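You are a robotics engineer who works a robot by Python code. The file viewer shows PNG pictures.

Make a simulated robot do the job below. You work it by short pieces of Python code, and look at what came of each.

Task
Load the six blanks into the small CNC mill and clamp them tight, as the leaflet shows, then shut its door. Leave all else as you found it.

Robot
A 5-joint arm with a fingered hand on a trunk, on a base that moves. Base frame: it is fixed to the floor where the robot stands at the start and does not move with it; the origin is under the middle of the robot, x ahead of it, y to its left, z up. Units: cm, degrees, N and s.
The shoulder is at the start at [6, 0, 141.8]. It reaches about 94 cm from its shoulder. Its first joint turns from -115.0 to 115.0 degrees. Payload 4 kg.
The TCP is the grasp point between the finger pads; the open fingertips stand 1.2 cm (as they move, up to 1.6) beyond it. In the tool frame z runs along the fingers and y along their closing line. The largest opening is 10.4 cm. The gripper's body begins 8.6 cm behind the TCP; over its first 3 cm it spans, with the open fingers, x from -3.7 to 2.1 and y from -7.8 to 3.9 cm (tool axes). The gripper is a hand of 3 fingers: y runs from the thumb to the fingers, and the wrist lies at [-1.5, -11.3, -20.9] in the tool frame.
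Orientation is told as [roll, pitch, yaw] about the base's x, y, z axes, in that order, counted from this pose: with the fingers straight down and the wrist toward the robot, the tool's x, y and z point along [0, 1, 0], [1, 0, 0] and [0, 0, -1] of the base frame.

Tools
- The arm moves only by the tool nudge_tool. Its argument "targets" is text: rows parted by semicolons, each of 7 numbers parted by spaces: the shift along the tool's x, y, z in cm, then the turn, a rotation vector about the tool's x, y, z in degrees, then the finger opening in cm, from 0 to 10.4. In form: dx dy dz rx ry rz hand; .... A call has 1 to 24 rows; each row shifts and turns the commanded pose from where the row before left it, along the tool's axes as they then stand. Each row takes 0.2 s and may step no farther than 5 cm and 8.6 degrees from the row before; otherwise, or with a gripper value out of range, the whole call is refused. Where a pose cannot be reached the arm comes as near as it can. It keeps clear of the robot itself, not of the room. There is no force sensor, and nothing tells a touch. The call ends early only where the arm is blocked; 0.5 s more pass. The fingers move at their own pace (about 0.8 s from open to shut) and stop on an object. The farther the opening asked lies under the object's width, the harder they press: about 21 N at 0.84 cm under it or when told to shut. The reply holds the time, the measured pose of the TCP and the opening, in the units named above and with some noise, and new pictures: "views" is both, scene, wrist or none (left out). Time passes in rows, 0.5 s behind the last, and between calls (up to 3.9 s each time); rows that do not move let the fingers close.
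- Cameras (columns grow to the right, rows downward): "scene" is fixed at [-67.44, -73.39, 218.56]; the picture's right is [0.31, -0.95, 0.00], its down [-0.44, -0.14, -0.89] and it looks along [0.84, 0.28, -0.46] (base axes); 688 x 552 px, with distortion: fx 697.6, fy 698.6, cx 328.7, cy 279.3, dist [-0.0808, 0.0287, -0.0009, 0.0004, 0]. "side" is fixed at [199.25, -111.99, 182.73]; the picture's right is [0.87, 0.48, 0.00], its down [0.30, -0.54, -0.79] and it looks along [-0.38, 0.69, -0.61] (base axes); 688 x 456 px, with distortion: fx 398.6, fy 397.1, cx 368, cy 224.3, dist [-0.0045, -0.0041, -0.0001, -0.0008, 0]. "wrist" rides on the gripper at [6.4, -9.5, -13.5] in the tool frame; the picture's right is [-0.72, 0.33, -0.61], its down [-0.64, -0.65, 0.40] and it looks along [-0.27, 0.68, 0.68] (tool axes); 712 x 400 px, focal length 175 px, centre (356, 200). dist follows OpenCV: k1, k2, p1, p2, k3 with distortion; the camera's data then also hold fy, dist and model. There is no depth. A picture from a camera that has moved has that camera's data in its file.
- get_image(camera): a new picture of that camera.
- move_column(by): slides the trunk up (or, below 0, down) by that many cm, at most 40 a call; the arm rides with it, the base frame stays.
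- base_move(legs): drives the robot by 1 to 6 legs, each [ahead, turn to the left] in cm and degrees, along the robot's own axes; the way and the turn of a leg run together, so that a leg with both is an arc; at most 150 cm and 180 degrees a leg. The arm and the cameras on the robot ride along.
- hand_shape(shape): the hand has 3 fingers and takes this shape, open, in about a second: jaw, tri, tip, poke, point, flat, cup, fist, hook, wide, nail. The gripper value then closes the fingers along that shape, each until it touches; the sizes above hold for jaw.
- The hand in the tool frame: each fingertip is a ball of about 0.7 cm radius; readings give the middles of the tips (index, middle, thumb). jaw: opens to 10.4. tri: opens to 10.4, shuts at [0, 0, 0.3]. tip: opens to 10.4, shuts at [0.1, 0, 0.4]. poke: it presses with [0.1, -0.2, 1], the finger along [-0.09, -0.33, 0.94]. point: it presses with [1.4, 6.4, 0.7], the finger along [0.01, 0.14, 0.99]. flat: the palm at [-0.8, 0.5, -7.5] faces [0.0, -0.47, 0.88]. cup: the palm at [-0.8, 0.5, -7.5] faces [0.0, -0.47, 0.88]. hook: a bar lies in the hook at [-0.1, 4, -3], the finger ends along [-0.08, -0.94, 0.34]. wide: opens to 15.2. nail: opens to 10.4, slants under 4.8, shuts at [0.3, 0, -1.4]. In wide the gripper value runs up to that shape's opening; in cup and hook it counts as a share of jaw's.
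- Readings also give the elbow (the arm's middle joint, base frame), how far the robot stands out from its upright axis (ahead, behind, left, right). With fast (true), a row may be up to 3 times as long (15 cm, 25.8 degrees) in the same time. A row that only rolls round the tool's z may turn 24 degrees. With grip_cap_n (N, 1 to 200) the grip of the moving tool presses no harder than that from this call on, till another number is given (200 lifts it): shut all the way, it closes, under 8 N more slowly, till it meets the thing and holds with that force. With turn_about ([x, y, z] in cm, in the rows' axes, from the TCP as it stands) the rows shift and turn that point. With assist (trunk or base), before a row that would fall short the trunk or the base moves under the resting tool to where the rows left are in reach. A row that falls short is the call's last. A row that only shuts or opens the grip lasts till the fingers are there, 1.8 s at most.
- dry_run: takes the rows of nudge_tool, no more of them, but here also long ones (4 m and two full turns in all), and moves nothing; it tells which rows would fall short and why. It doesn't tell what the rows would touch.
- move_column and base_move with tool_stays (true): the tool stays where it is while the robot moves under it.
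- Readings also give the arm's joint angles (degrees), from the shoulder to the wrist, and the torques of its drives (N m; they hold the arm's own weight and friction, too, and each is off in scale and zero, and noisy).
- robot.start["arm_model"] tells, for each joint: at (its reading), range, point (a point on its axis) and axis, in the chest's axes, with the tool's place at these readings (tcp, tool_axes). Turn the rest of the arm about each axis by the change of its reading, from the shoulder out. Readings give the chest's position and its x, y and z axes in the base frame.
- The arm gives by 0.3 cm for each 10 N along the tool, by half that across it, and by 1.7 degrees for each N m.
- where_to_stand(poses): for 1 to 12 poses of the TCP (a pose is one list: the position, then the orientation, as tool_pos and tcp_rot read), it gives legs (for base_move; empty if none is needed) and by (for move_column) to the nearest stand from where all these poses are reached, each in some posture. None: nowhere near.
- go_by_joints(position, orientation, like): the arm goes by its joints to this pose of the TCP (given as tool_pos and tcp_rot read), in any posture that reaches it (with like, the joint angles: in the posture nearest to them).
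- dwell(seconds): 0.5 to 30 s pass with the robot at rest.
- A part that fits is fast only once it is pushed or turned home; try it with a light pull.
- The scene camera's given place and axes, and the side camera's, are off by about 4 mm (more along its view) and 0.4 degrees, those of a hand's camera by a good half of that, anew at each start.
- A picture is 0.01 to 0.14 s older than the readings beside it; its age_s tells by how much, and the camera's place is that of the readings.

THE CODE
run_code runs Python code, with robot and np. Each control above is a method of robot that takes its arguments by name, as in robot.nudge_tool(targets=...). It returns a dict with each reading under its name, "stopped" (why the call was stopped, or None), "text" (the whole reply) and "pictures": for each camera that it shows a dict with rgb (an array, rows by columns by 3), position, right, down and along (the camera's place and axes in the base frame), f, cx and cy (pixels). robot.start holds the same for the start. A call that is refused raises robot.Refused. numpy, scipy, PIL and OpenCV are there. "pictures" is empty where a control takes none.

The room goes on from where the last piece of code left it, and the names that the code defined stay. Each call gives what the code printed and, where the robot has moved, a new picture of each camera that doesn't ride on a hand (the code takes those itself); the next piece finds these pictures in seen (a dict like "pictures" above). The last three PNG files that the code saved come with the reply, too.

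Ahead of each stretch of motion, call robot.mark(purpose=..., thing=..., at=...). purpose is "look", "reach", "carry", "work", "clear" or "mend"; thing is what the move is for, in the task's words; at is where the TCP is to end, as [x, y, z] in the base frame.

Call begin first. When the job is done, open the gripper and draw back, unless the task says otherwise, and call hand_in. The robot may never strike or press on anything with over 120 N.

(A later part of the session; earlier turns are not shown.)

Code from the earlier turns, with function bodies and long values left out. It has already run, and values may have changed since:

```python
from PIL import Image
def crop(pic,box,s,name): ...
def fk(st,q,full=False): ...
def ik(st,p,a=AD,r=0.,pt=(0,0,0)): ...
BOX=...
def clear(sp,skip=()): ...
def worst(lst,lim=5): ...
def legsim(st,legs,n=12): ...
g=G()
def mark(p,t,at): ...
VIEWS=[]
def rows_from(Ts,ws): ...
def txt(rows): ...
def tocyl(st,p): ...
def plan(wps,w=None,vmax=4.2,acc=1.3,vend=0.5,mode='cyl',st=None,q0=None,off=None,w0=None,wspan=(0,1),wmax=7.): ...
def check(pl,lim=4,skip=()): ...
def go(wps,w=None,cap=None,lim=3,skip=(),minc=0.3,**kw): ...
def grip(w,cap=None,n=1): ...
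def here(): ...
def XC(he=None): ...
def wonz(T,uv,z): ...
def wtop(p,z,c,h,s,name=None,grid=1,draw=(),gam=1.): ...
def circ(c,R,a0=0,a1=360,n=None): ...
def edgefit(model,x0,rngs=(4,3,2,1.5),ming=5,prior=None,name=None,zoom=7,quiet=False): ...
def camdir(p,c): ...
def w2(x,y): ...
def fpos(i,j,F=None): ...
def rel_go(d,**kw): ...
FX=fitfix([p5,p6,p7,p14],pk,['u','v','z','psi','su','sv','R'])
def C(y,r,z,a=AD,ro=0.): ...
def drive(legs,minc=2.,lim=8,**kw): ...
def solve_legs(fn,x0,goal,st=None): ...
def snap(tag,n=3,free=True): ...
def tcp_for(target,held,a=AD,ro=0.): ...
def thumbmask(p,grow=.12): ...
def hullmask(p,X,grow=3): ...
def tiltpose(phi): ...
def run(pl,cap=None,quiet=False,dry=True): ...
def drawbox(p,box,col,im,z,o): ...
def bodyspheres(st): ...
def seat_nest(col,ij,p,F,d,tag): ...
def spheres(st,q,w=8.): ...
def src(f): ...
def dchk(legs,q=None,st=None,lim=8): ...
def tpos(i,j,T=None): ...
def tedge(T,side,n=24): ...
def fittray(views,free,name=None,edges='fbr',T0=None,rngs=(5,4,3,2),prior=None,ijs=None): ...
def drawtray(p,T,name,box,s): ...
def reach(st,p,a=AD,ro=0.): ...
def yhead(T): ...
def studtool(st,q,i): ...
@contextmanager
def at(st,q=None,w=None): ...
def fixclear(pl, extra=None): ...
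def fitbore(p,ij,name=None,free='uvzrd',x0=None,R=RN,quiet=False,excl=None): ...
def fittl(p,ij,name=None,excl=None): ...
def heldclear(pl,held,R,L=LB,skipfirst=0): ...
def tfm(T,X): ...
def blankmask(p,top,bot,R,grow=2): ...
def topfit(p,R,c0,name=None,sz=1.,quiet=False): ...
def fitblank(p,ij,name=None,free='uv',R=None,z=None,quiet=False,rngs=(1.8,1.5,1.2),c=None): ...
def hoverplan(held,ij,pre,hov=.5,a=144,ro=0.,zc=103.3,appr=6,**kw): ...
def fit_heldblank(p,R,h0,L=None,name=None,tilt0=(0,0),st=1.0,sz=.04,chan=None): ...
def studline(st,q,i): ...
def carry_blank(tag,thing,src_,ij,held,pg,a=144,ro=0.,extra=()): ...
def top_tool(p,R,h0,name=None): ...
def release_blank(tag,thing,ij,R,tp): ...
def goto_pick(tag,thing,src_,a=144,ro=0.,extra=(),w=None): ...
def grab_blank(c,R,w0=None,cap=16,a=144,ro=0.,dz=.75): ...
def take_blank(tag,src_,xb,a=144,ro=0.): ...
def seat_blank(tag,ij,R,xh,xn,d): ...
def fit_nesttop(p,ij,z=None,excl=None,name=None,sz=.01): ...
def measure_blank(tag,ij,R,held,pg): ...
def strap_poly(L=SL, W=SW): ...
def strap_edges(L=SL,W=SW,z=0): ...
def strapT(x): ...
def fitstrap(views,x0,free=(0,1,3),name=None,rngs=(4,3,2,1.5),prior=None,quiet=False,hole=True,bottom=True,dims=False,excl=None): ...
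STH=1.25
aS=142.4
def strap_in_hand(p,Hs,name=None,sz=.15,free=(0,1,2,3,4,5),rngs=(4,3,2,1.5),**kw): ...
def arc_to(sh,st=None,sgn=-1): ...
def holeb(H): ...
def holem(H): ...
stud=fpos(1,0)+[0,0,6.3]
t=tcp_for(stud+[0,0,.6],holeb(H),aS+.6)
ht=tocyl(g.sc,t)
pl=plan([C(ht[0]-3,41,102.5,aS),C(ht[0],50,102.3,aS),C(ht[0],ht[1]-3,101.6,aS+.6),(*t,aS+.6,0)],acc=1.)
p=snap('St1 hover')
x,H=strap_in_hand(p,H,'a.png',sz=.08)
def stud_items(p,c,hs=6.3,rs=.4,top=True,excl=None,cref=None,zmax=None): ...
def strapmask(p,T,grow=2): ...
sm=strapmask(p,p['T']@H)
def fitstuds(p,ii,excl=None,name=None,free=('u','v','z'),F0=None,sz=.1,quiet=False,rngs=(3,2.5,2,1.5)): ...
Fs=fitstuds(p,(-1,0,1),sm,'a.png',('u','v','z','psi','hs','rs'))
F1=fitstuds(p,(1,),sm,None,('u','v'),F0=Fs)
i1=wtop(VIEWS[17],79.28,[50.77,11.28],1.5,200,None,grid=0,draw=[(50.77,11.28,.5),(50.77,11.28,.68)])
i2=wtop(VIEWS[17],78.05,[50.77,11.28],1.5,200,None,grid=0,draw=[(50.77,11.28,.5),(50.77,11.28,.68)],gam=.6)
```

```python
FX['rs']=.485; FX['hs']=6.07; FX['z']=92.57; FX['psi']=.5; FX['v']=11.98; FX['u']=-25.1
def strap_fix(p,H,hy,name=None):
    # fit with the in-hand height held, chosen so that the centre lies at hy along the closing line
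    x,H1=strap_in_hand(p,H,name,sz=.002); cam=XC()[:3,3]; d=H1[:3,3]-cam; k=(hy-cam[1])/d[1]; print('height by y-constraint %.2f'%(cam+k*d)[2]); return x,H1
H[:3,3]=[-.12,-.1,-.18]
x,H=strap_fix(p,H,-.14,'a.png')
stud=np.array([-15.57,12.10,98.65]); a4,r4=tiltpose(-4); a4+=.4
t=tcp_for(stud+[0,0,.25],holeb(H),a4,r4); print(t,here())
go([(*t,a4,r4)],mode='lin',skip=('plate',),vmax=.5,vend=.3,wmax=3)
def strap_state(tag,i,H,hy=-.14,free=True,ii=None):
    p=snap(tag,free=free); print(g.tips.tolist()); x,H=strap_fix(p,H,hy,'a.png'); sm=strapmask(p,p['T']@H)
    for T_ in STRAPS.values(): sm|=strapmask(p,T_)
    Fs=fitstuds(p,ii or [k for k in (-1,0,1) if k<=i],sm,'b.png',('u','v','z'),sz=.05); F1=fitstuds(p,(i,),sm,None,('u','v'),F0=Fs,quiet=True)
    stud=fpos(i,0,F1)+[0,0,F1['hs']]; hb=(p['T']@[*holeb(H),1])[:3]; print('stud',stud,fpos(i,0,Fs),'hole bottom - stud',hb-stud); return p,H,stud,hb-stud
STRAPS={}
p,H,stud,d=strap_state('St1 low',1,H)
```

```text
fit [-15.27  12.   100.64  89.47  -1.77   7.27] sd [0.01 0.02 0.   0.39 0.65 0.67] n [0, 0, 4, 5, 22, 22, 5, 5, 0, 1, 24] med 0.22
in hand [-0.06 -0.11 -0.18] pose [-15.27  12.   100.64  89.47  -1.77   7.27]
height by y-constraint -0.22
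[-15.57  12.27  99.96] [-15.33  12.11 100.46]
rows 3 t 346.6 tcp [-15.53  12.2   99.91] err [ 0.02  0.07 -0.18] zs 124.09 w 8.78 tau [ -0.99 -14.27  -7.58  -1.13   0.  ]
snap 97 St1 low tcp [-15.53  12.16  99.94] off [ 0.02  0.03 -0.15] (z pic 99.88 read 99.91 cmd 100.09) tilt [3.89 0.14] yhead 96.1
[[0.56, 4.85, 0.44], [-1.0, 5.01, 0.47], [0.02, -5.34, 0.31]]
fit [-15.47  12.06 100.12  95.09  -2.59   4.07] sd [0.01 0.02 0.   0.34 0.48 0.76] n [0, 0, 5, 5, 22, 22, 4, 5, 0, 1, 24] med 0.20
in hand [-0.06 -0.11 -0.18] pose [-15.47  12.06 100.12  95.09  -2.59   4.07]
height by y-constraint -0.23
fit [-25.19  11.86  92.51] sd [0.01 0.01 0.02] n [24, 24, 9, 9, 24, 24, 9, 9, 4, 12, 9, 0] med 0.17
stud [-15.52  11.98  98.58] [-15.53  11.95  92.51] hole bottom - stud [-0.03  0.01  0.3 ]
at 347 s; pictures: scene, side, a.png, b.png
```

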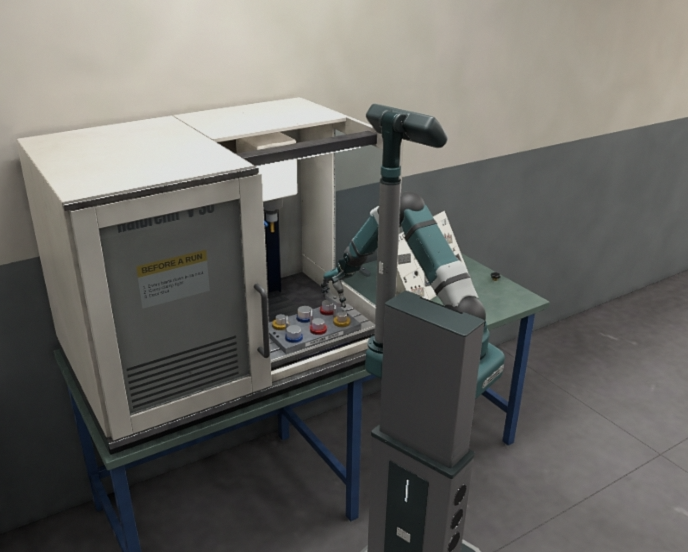

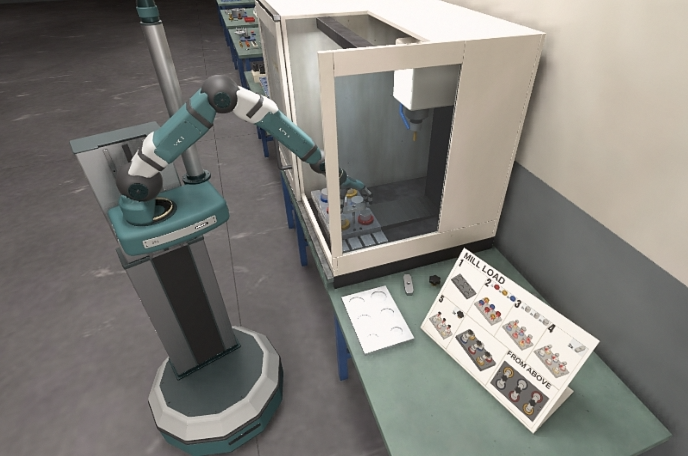

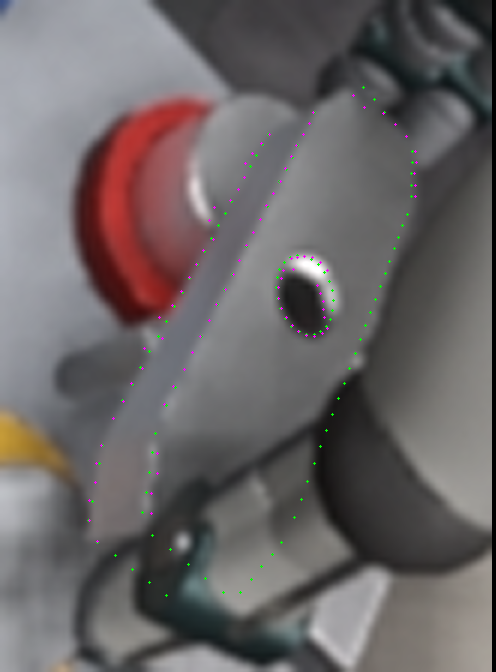

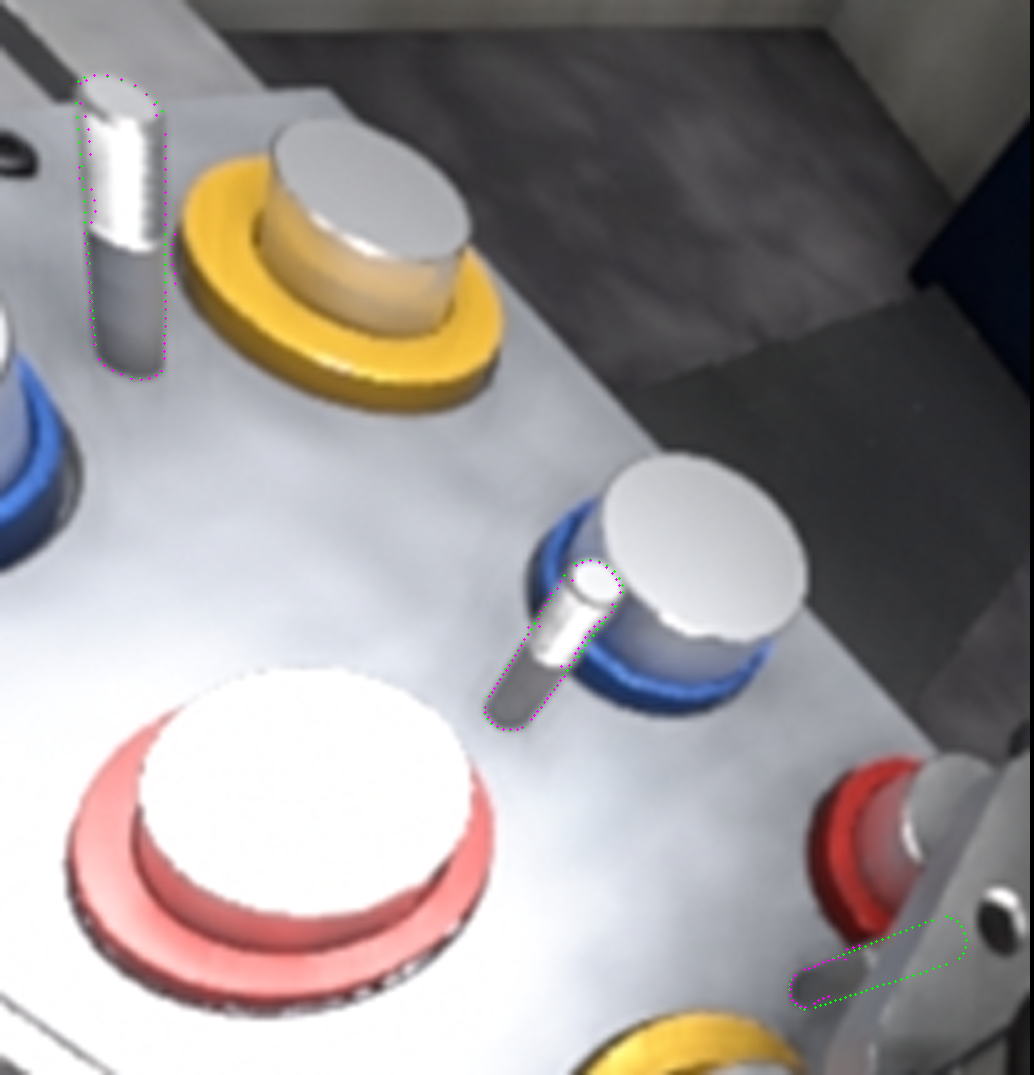

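```python
rel_go([0,0,-.8],vmax=.35,vend=.25)
p,H2,stud,d=strap_state('St1 enter',1,H,free=False)
```

```text
rows 3 t 347.7 tcp [-15.54  12.2   99.09] err [ 0.01  0.08 -0.2 ] zs 124.09 w 8.74 tau [ -0.61 -14.38  -7.51  -1.42   0.04]
snap 98 St1 enter tcp [-15.68  12.32  99.14] off [-0.13  0.2  -0.14] (z pic 99.18 read 99.09 cmd 99.29) tilt [3.96 0.13] yhead 96.1
[[0.56, 4.85, 0.44], [-1.19, 4.89, 0.38], [0.02, -5.34, 0.31]]
fit [-15.62  12.2   99.33  95.05  -2.72   4.47] sd [0.01 0.02 0.   0.35 0.51 0.7 ] n [0, 0, 4, 5, 22, 22, 5, 5, 0, 1, 24] med 0.16
in hand [-0.06 -0.13 -0.18] pose [-15.62  12.2   99.33  95.05  -2.72   4.47]
height by y-constraint -0.20
fit [-25.24  11.99  92.49] sd [0.01 0.01 0.02] n [24, 24, 9, 9, 24, 24, 9, 9, 0, 8, 9, 0] med 0.29
stud [-15.55  12.09  98.56] [-15.58  12.07  92.49] hole bottom - stud [-0.16  0.04 -0.48]
at 348 s; pictures: scene, side, a.png, b.png
```

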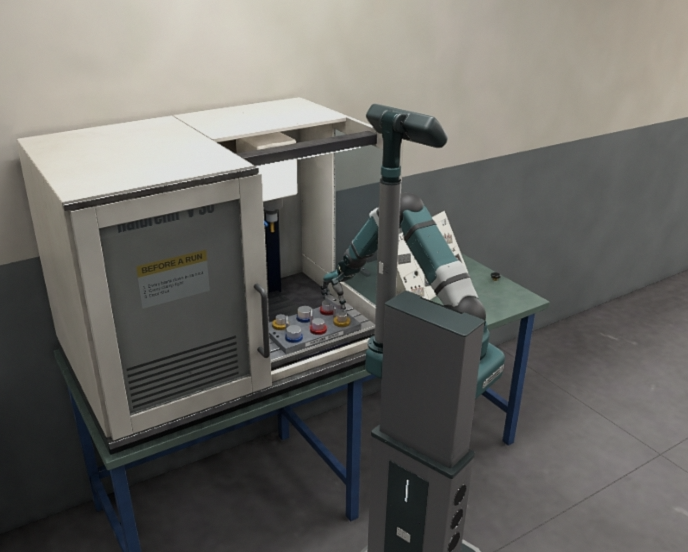

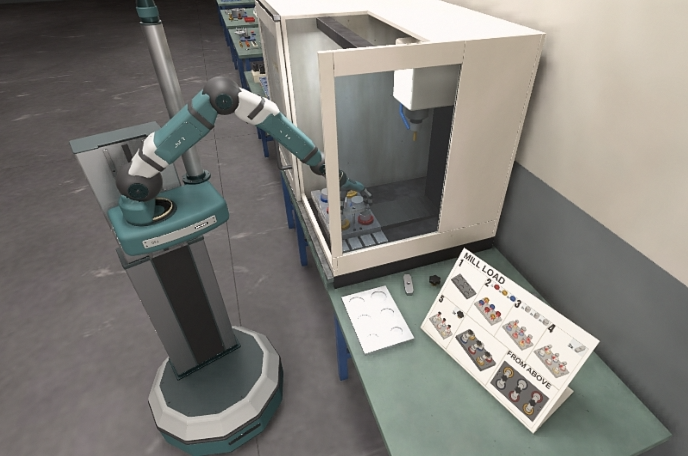

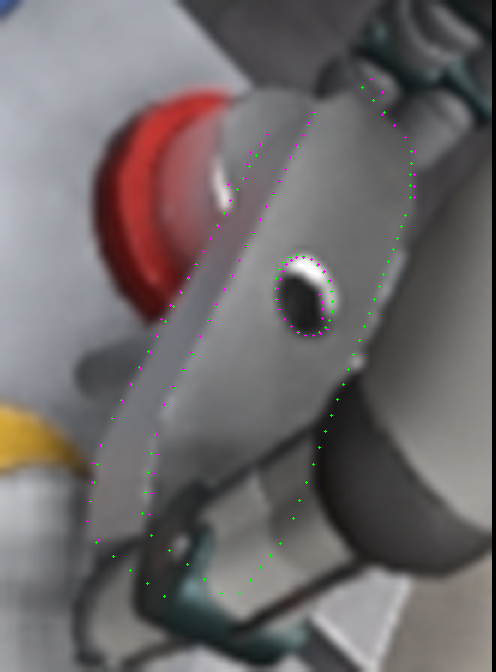

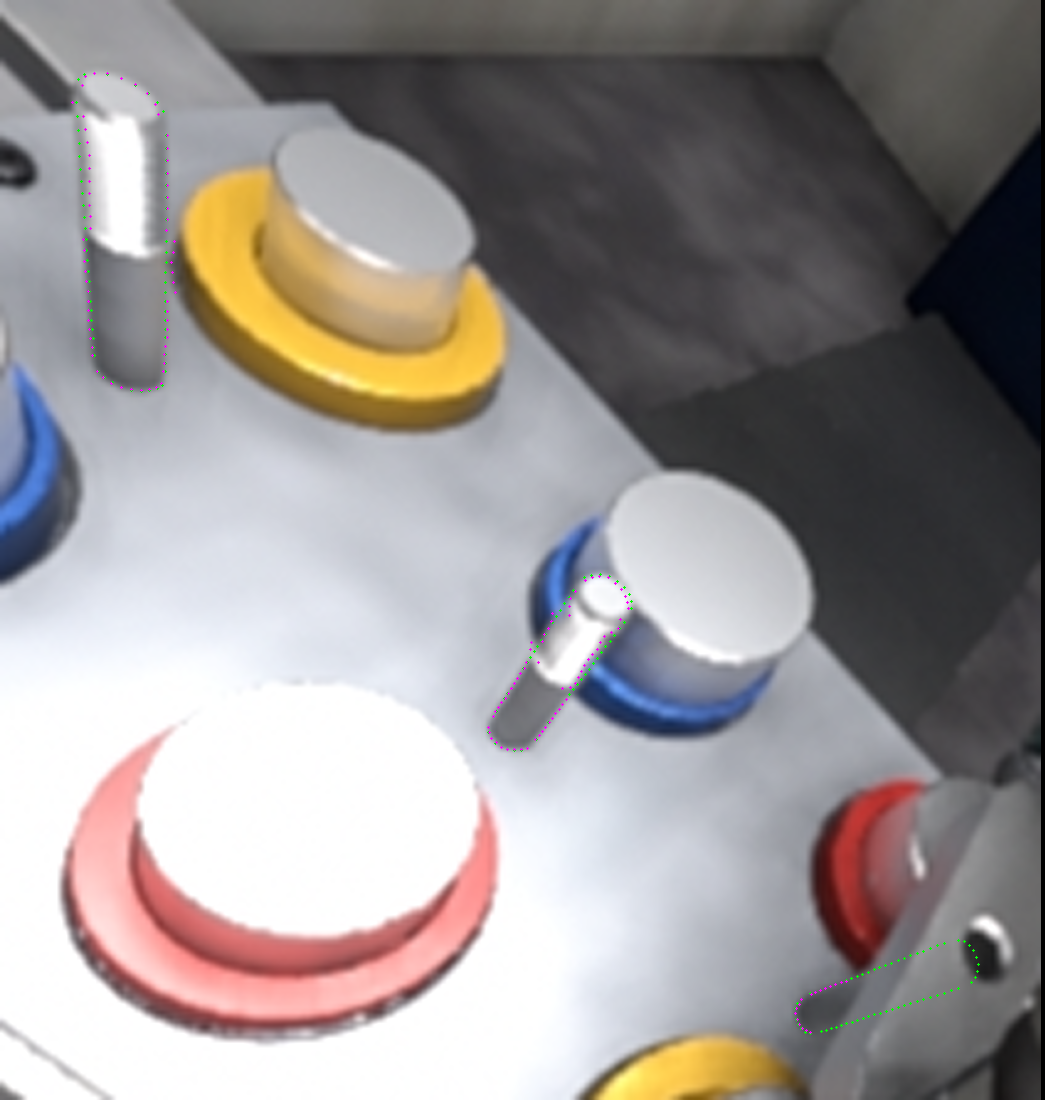

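```python
rel_go([.05,-.03,-1.47],vmax=.5,vend=.25)
p=snap('St1 down',free=False); print(g.tips.tolist()); x,H2=strap_fix(p,H,-.14,'a.png'); crop(p,(270,170,400,320),6,'b.png')
```

```text
rows 4 t 348.8 tcp [-15.58  12.15  97.71] err [-0.08  0.06 -0.11] zs 124.09 w 9.01 tau [ -0.12 -14.29  -6.36  -1.02   0.01]
snap 99 St1 down tcp [-15.61  12.21  97.64] off [-0.11  0.12 -0.18] (z pic 97.60 read 97.71 cmd 97.82) tilt [3.87 0.14] yhead 96.0
[[0.61, 4.81, 0.52], [-1.19, 4.89, 0.38], [0.0, -5.39, 0.33]]
fit [-15.6   11.95  97.82  95.94  -2.31   4.08] sd [0.01 0.02 0.   0.4  0.59 0.74] n [0, 1, 5, 5, 21, 22, 5, 5, 0, 1, 24] med 0.22
in hand [ 0.   -0.26 -0.18] pose [-15.6   11.95  97.82  95.94  -2.31   4.08]
height by y-constraint -0.00
at 349 s; pictures: scene, side, a.png, b.png
```

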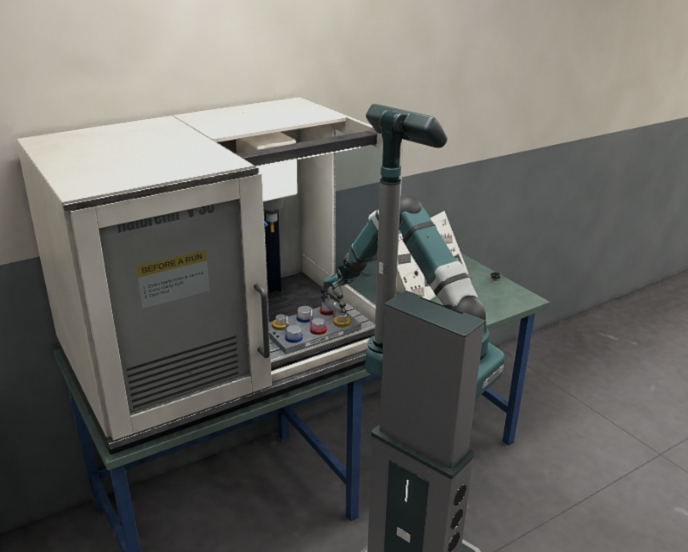

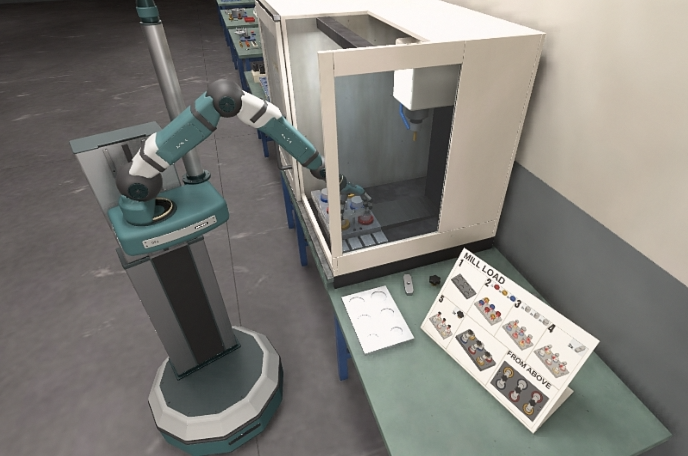

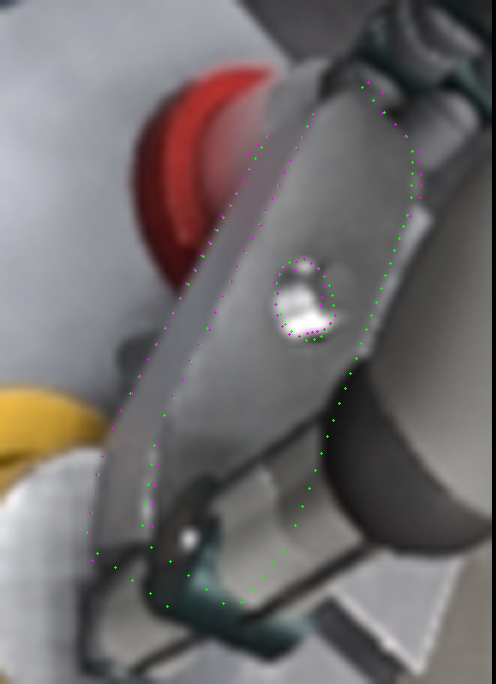

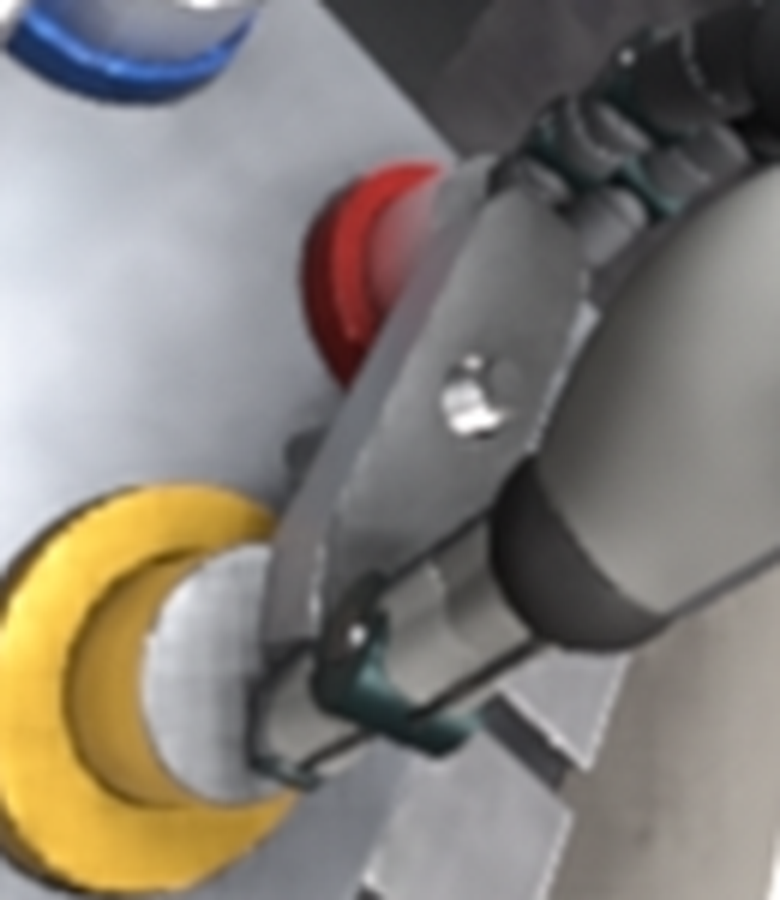

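```python
mark('clear','strap',here()+[0,-1,4]); g.hold=None; grip(10.3)
p=snap('St1 released',free=False); print(g.tips.tolist())
xs=fitstrap([p],[-15.55,12.05,97.55,96],free=(0,1,3),name='a.png',hole=False); crop(p,(270,170,400,320),6,'b.png')
```

```text
grip w 10.25 tips [[0.73, 5.81, 0.31], [-1.12, 5.82, 0.52], [-0.04, -6.04, 0.29]] tcp [-15.45  12.32  97.59] err [ 0.05  0.23 -0.23] tau [ -0.45 -13.44  -5.98  -0.71   0.01] None
snap 100 St1 released tcp [-15.57  12.28  97.52] off [-0.07  0.18 -0.29] (z pic 97.49 read 97.59 cmd 97.82) tilt [3.87 0.1 ] yhead 96.1
[[0.73, 5.81, 0.31], [-1.12, 5.82, 0.52], [-0.04, -6.04, 0.29]]
fit [-15.53  11.97  96.12] sd [0.01 0.02 0.28] n [0, 0, 5, 5, 22, 22, 5, 5, 1, 2] med 0.38
at 350 s; pictures: scene, side, a.png, b.png
```

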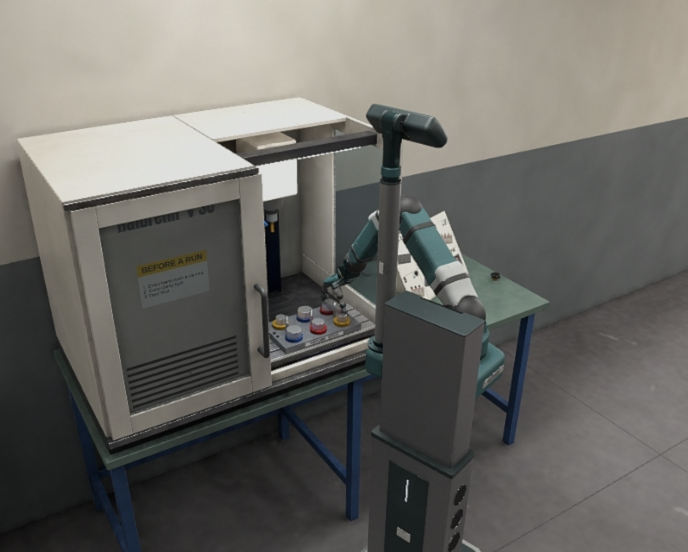

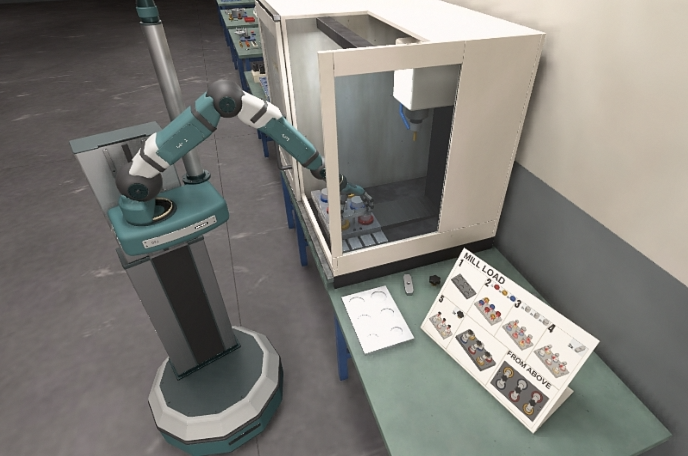

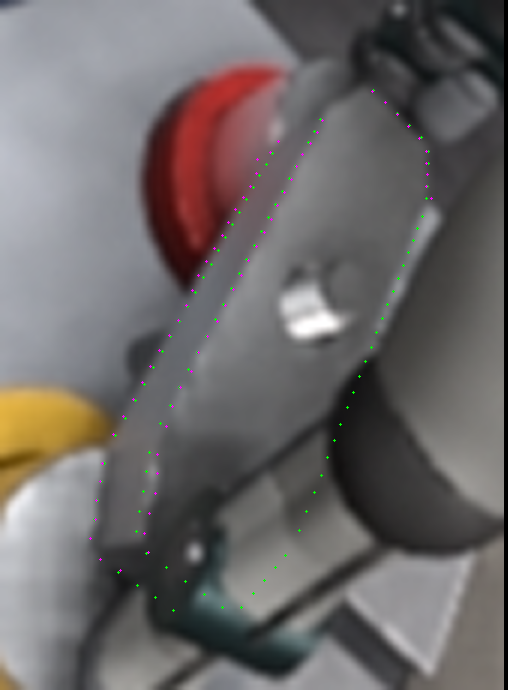

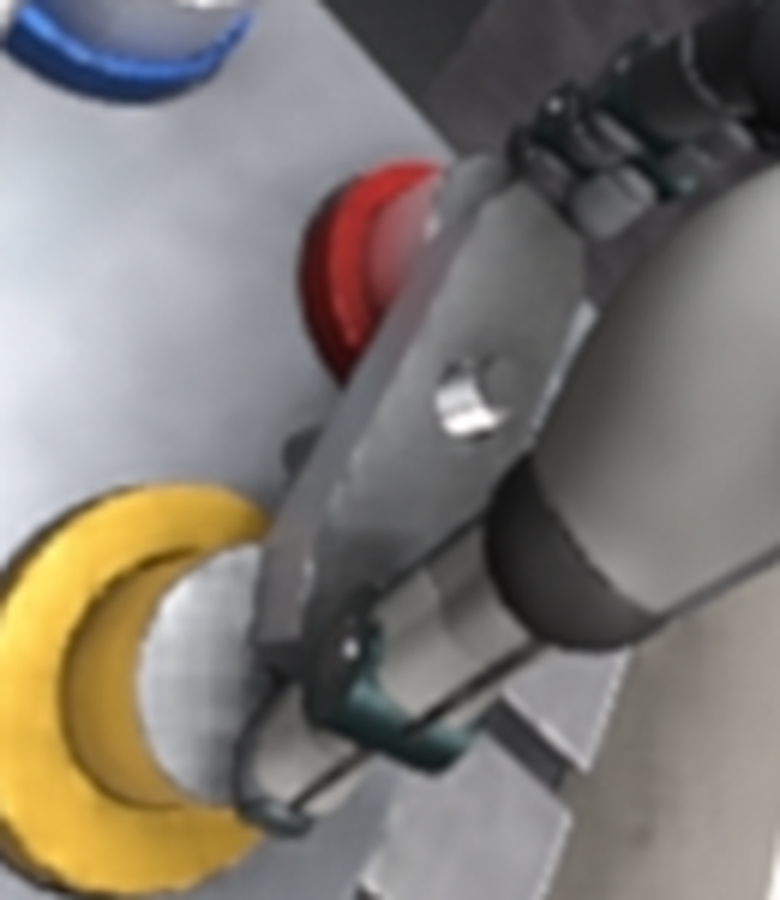

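```python
STRAPS[1]=strapT([-15.5,12.05,97.55,96,0,0])
print([(j.get('at'),j.get('range')) for j in robot.start['arm_model']['joints']] if 'joints' in robot.start['arm_model'] else robot.start['arm_model'])
def drytest(wps,st=None,w=10.):
    # test arm postures relative to the present stand without moving
    Ts=[fk(g.sc,g.qc)]+[fk(g.sc,q) for q in wps]
    return robot.dry_run(targets=txt(rows_from(Ts,[w]*len(wps))))['text']
goal2=np.array([36,-8,90.]); st2=np.array([*goal2,124.09])
qs=[ik(st2,np.array(p_,float),a_,0) for p_,a_ in [((10,25,102),143),((9.3,26.2,88),143),((9.3,26.2,79.3),142.4),((5.5,22.3,79.4),138),((7,25,79.4),138)]]
for q in qs: print(q,yhead(fk(st2,q)),worst([clear(spheres(st2,q,10.4 if q is qs[2] else 0)+bodyspheres(st2),('bench',))],6))
q0=g.qc.copy(); path=[ik(g.sc,here()+[0,-3,5],143,0),ik(g.sc,np.array(C(70,42,102)[:3]),143,0),ik(g.sc,np.array(C(55,39.5,102)[:3]),143,0)]+qs
print(drytest(path))
```

```text
{'at': [-36.41, 96.53, 0.0, 133.39, 0.0, -115.17, 2.98], 'range': [[-112.0, 112.0], [-18.0, 155.0], [0.0, 0.0], [2.0, 147.0], [0.0, 0.0], [-115.0, 115.0], [-172.0, 172.0]], 'point': [[6.0, -0.02, -9.99], [6.0, -0.02, 0.01], [14.14, 5.98, -1.15], [32.79, 19.74, -7.56], [27.74, 16.01, -17.73], [12.89, 5.07, -33.26], [18.0, 8.84, -36.19]], 'axis': [[0.0, 0.0002, -1.0], [-0.5935, 0.8048, 0.0001], [0.0, 0.0, 0.0], [-0.5935, 0.8048, 0.0001], [0.0, 0.0, 0.0], [-0.5935, 0.8048, 0.0001], [0.7308, 0.5391, -0.4187]], 'slides': [False, False, False, False, False, False, False], 'tcp': [27.93, 18.26, -46.24], 'tool_axes': [[-0.5752, 0.8166, 0.0474], [0.7333, 0.4891, 0.4723], [0.3626, 0.3064, -0.8801]]}
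[-41.63  15.21 148.4  -20.61   0.  ] 131.62561294942284 {'leg2': (4.0, 'base', 0), 'bar2': (5.3, 'base', 0)}
[-41.22  46.88 138.92 -42.81   0.  ] 131.22131356807884 {'rwall': (5.4, 'fing', 0), 'leg2': (4.0, 'base', 0), 'bar2': (5.3, 'base', 0)}
[-41.22  64.38 129.65 -51.63   0.  ] 131.22131356807884 {'rwall': (2.8, 'fing', 0), 'leg2': (4.0, 'base', 0), 'bar2': (5.3, 'base', 0)}
[-49.25  66.4  130.52 -58.92   0.  ] 139.2505048100134 {'rwall': (2.0, 'fing', 0), 'leg2': (4.0, 'base', 0), 'bar2': (5.3, 'base', 0)}
[-44.88  66.19 129.65 -57.84   0.  ] 134.87586753520466 {'rwall': (3.5, 'fing', 0), 'leg2': (4.0, 'base', 0), 'bar2': (5.3, 'base', 0)}
would fall short: row 4 (row 4: joint 3 at its end (1 is at the shoulder); short by 2.8 cm and 4.0 degrees; another posture of the arm reaches the last pose; with assist the robot looks for a place from which the rows are in reach)
fingertips at the last pose, as now bent (base frame): [[137.9, -40.2, 79.3], [138.6, -41.8, 79.1], [127.2, -45.1, 78.4]]
at 350 s; pictures: scene, side
```

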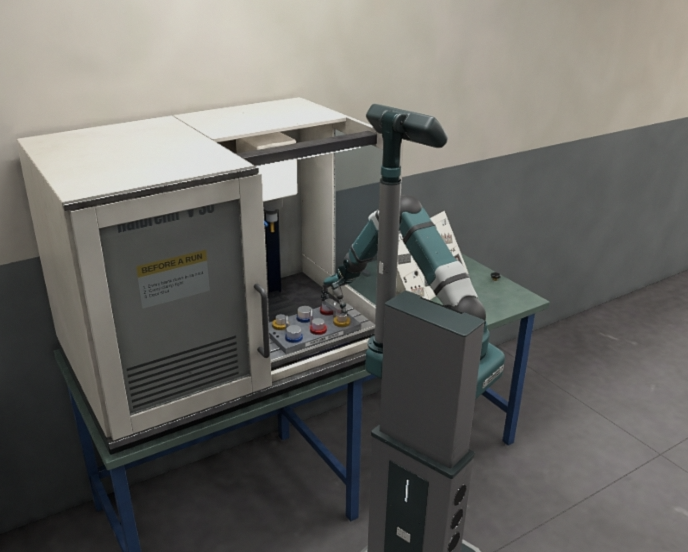

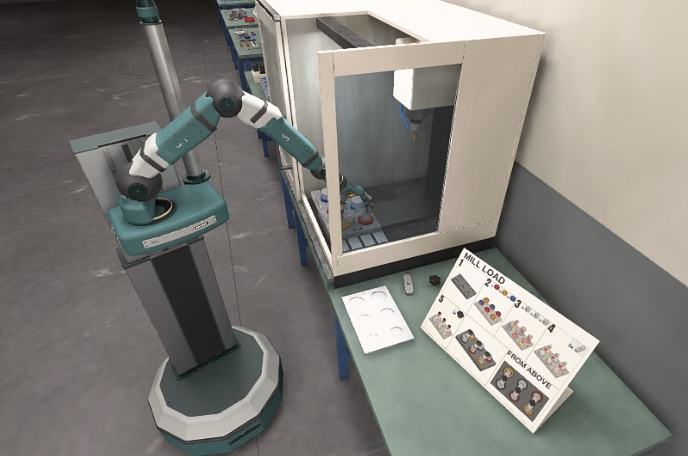

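```python
goal2=np.array([36,-5,90.]); st2=np.array([*goal2,124.09])
qs=[ik(st2,np.array(p_,float),a_,0) for p_,a_ in [((9,25,92),143),((9.3,26.2,84),143),((9.3,26.2,79.3),142.4),((5.5,22.3,79.4),138),((7,25,79.4),138)]]
print([q.round(0).tolist() for q in qs]); print(drytest(path[:3]+qs))
h0=here(); hc=tocyl(g.sc,h0); g.off=np.array([-.05,.1,-.2])
plx=plan([(*(h0+[0,0,2.2]),a4,r4),C(hc[0],hc[1]-4,102,143),C(hc[0],46,101.5,143),C(hc[0]-8,39.3,100,143),C(40,39,97,143)],w=0.,wspan=(.25,.7))
print(len(plx['ws']),check(plx,6,('plate','bench')),fixclear(plx))
for l2 in (35,45,55):
    legs=solve_legs(lambda x:[[x[0],0],[l2,x[1]],[x[2],0]],[25,72,5],goal2); print(np.round(legs,1).tolist(),dchk(legs,plx['qs'][-1]))
```

```text
[[-46.0, 38.0, 147.0, -42.0, 0.0], [-44.0, 55.0, 138.0, -51.0, 0.0], [-44.0, 65.0, 133.0, -55.0, 0.0], [-53.0, 67.0, 133.0, -62.0, 0.0], [-48.0, 67.0, 132.0, -61.0, 0.0]]
every row is in reach
fingertips at the last pose, as now bent (base frame): [[135.0, -38.7, 79.3], [135.8, -40.3, 79.1], [124.6, -44.2, 78.4]]
15 {} (3.33, 'fing', 1, 2)
[[37.9, 0.0], [35.0, 72.1], [9.6, 0.0]] {'leaf': (5.7, 'fing', 20), 'leg2': (3.3, 'base', 35), 'rwall': (4.8, 'fing', 23), 'bar2': (4.5, 'base', 35), 'bench': (5.3, 'col', 35)}
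[[32.1, 0.0], [45.0, 72.1], [3.9, 0.0]] {'leaf': (3.4, 'fing', 20), 'leg2': (3.3, 'base', 35), 'bar2': (4.5, 'base', 35), 'rwall': (4.8, 'fing', 23), 'bench': (5.3, 'col', 35)}
[[26.3, 0.0], [55.0, 72.1], [-1.9, 0.0]] {'leaf': (1.9, 'fing', 19), 'leg2': (3.3, 'base', 23), 'bar2': (4.0, 'base', 23), 'bench': (3.4, 'col', 23), 'rwall': (4.8, 'fing', 23)}
at 350 s; pictures: scene, side
```

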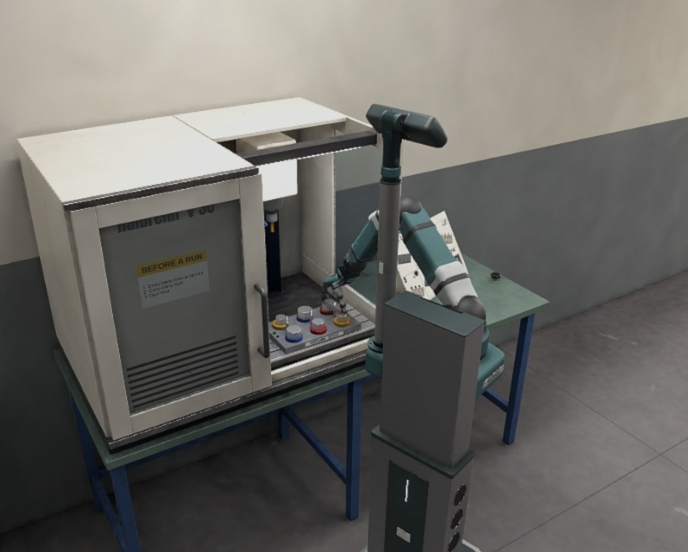

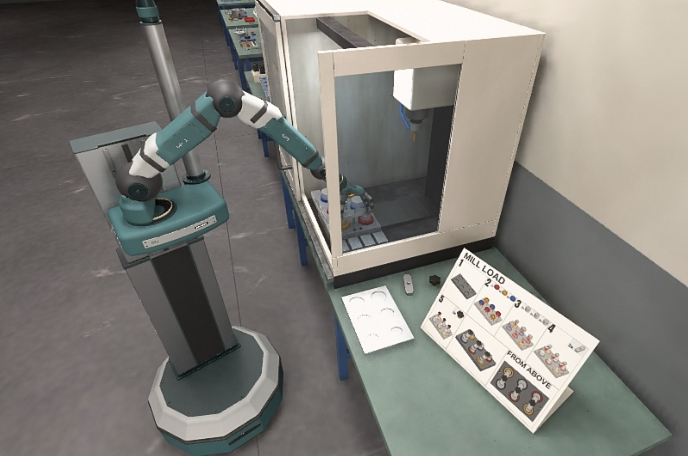

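```python
plx=plan([(*(h0+[0,0,2.2]),a4,r4),C(hc[0],hc[1]-4,102,143),C(hc[0],46,101.5,143),C(hc[0]-8,39.3,99,143),C(40,37.6,92,143)],w=0.2,wspan=(.25,.7)); print(check(plx,6,('plate','bench')),plx['qs'][:,2].max() if hasattr(plx['qs'],'max') else max(q[2] for q in plx['qs']))
run(plx)
mark('reach','strap',[5.6,22,79.4])
legs=solve_legs(lambda x:[[x[0],0],[32,x[1]],[x[2],0]],[35,72,10],goal2); print(legs)
drive(legs[:2])
legs=arc_to((36,1),sgn=1); print(legs,legsim(g.sc,legs)[-1])
drive(legs); print(here())
p=snap('St2 stand'); Image.fromarray(p['rgb']).resize((1424,800),Image.BICUBIC).save('b.png'); xs=fitstrap([p],[8.44,24.7,79.3,162.3],name='a.png')
```

```text
{} 145.8785304354766
rows 15 t 353.4 tcp [  6.46 -19.1   91.92] err [ 0.02  0.05 -0.28] zs 124.09 w 0.0 tau [ 0.01 -9.27 -1.32 -0.61  0.03]
[[np.float64(39.601365068933), 0], [32, np.float64(72.09127449043987)], [np.float64(11.372939506299193), 0]]
legs [[39.6, 0.0], [32.0, 72.1]] near {'leaf': (7.6, 'fing', 20), 'rwall': (7.6, 'fing', 23), 'leg2': (6.9, 'base', 23)}
stand [ 36.08 -16.56  89.04 124.19] shoulder [ 36.18 -10.56 124.19] d [-0.22  0.03 -0.37] dq [-0.14  0.84 -0.48 -0.55  0.2 ]
[[11.557120101402642, 1.8031947694860497]] [ 36.09  -5.    90.85 124.19]
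legs [[11.6, 1.8]] near {'leg2': (3.3, 'base', 10), 'bar2': (4.3, 'base', 11), 'rwall': (7.2, 'fing', 11), 'bench': (5.1, 'col', 11), 'leaf': (6.4, 'roll', 11)}
stand [ 35.99  -5.16  90.76 123.98] shoulder [ 35.91   0.84 123.98] d [-0.26  0.08 -0.17] dq [-0.24  0.84 -0.48 -0.55  0.2 ]
[11.47 29.34 92.04]
snap 101 St2 stand tcp [11.33 29.39 91.91] off [-0.15  0.05 -0.18] (z pic 91.84 read 91.86 cmd 92.09) tilt [-0.13  0.03] yhead 128.4
fit [  8.38  24.36 162.68] sd [0.03 0.01 0.28] n [5, 22, 5, 5, 24] med 0.22
at 361 s; pictures: scene, side, b.png, a.png
```

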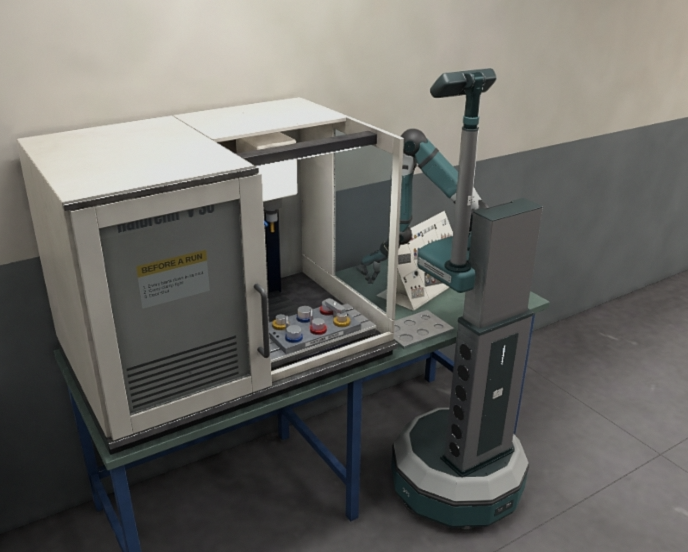

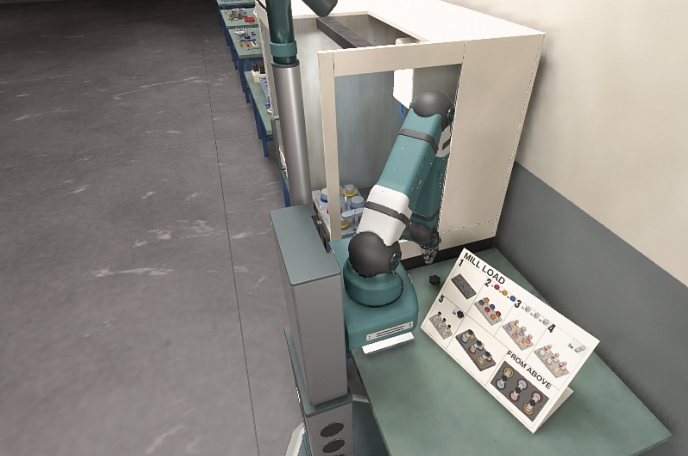

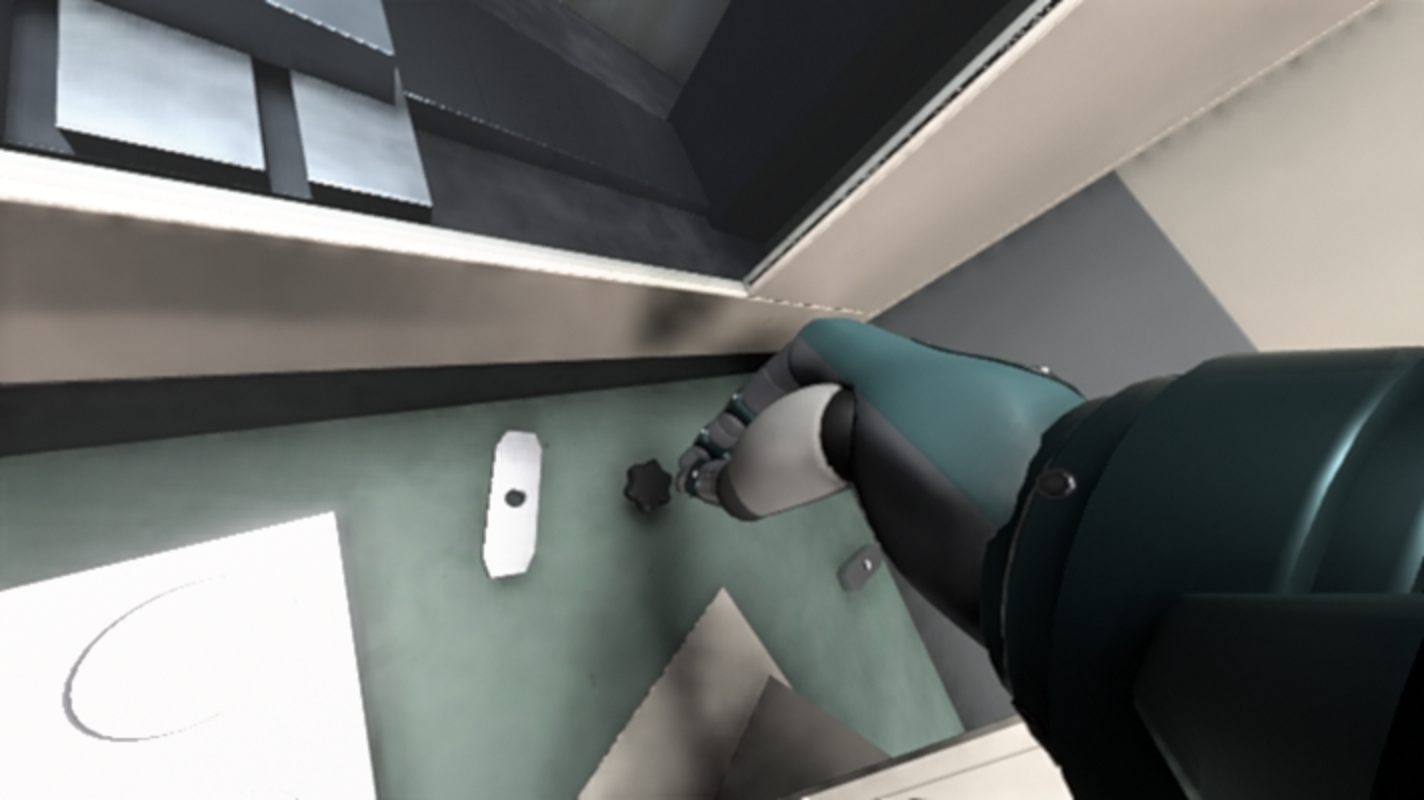

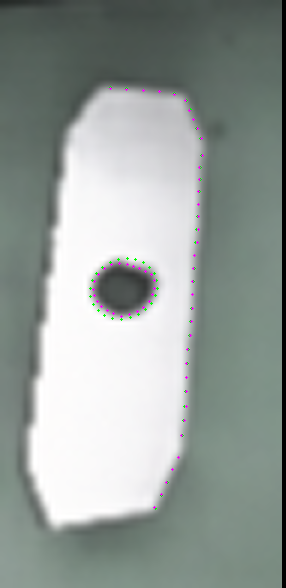

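```python
print((p['T']@XC())[:3,3])
for z in (78.05,82,82.5): print(z,wonz(p['T'],np.array([w2(300,430),w2(600,395)]) if z<80 else np.array([w2(300,374),w2(600,360)]),z).round(2).tolist())
for z in (91,92,93): print(z,wonz(p['T'],np.array([w2(300,232),w2(600,276)]),z).round(2).tolist())
wtop(p,79.3,[9,27],11,45,'a.png',grid=1)
```

```text
[ 12.3   17.98 105.65]
78.05 [[1.36, 15.38, 78.05], [1.29, 33.23, 78.05]]
82 [[-0.03, 15.96, 82.0], [-0.19, 32.02, 82.0]]
82.5 [[0.23, 16.0, 82.5], [0.07, 31.72, 82.5]]
91 [[-0.88, 17.11, 91.0], [-0.86, 28.4, 91.0]]
92 [[0.02, 17.17, 92.0], [0.04, 27.69, 92.0]]
93 [[0.92, 17.23, 93.0], [0.94, 26.97, 93.0]]
at 361 s; pictures: a.png
```

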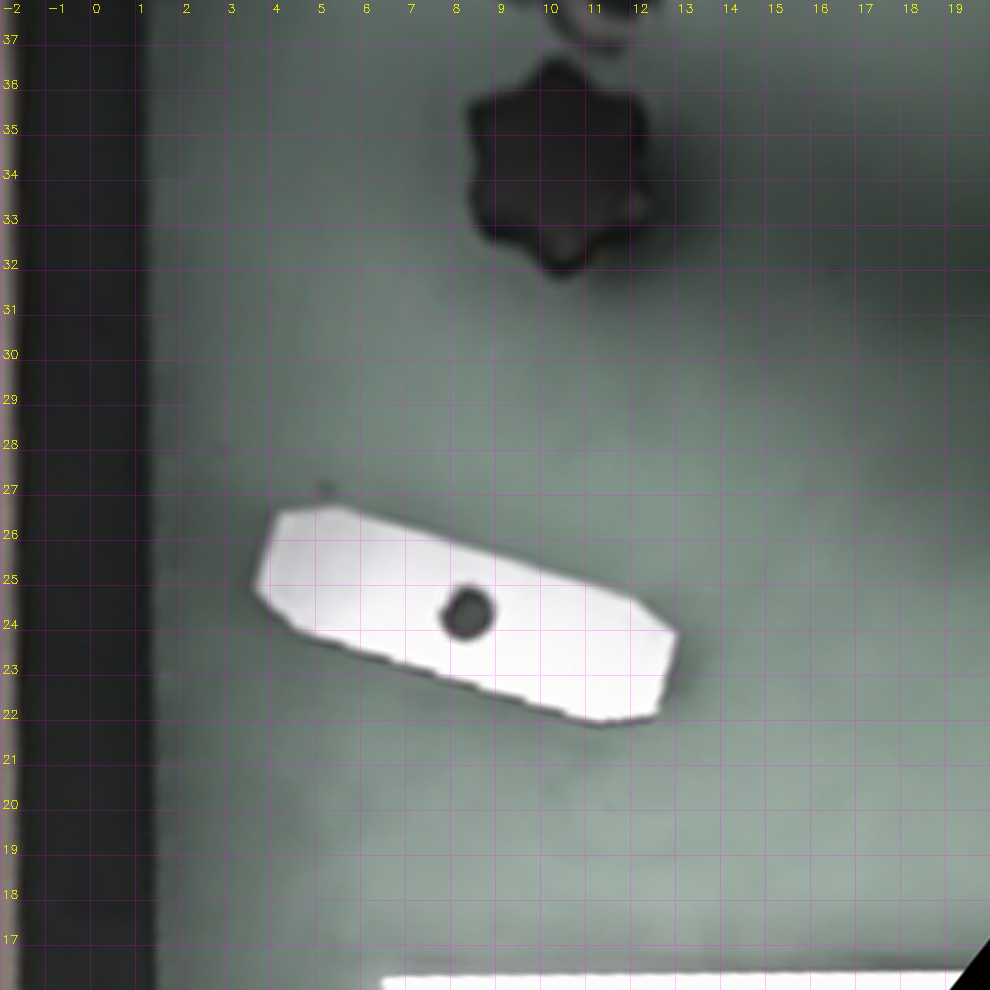

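```python
BOX['plinth']=(-2,1.35,0,67,77,82.4)
e_=np.array([np.cos(np.radians(162.7)),np.sin(np.radians(162.7)),0]); n_=np.array([e_[1],-e_[0],0]); c_=np.array([8.38,24.4,79.0])
tipm=[-1.08,.35,.45]; g.off=np.array([-.12,.05,-.25])
A_=c_+2.05*e_-2.9*n_; dv=np.array([np.cos(np.radians(61)),np.sin(np.radians(61)),0]); B_=A_+.7*n_+2.7*dv
tA=tcp_for(A_,tipm,138); tM=tcp_for(A_+.7*n_,tipm,138); tB=tcp_for(B_,tipm,138); print(tA,tB)
pl=plan([(tA[0]+1.5,tA[1]+1.,84.5,140,0),(tA[0]+.1,tA[1]-.05,81,138,0),(*tA,138,0)],mode='lin',vend=.4); print(len(pl['ws']),check(pl,5,('bench',)))
run(pl); p=snap('St2 prepush'); xs=fitstrap([p],[8.38,24.4,79.3,162.7],name='a.png'); print([(p['T']@[*t_,1])[:3] for t_ in g.tips]); crop(p,(220,130,420,330),5,'b.png')
```

```text
[ 5.24 21.14 79.42] [ 6.66 24.2  79.42]
8 {'rwall': (0.7, 'fing', 7), 'plinth': (0.3, 'fing', 7)}
rows 8 t 362.6 tcp [ 5.26 21.17 79.25] err [-0.1   0.08 -0.42] zs 123.98 w 0.0 tau [ -0.69 -10.64   1.66  -0.86   0.03]
snap 102 St2 prepush tcp [ 5.04 21.14 79.41] off [-0.32  0.05 -0.26] (z pic 79.32 read 79.25 cmd 79.67) tilt [-4.05  2.78] yhead 144.1
fit [  8.4   24.65 161.56] sd [0.05 0.06 1.03] n [5, 8, 0, 0, 0, 0, 4, 0, 5, 2, 0] med 0.18
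[array([ 4.6 , 21.2 , 79.05]), array([ 5.54, 22.  , 79.18]), array([ 5.49, 20.92, 79.18])]
at 363 s; pictures: scene, side, a.png, b.png
```

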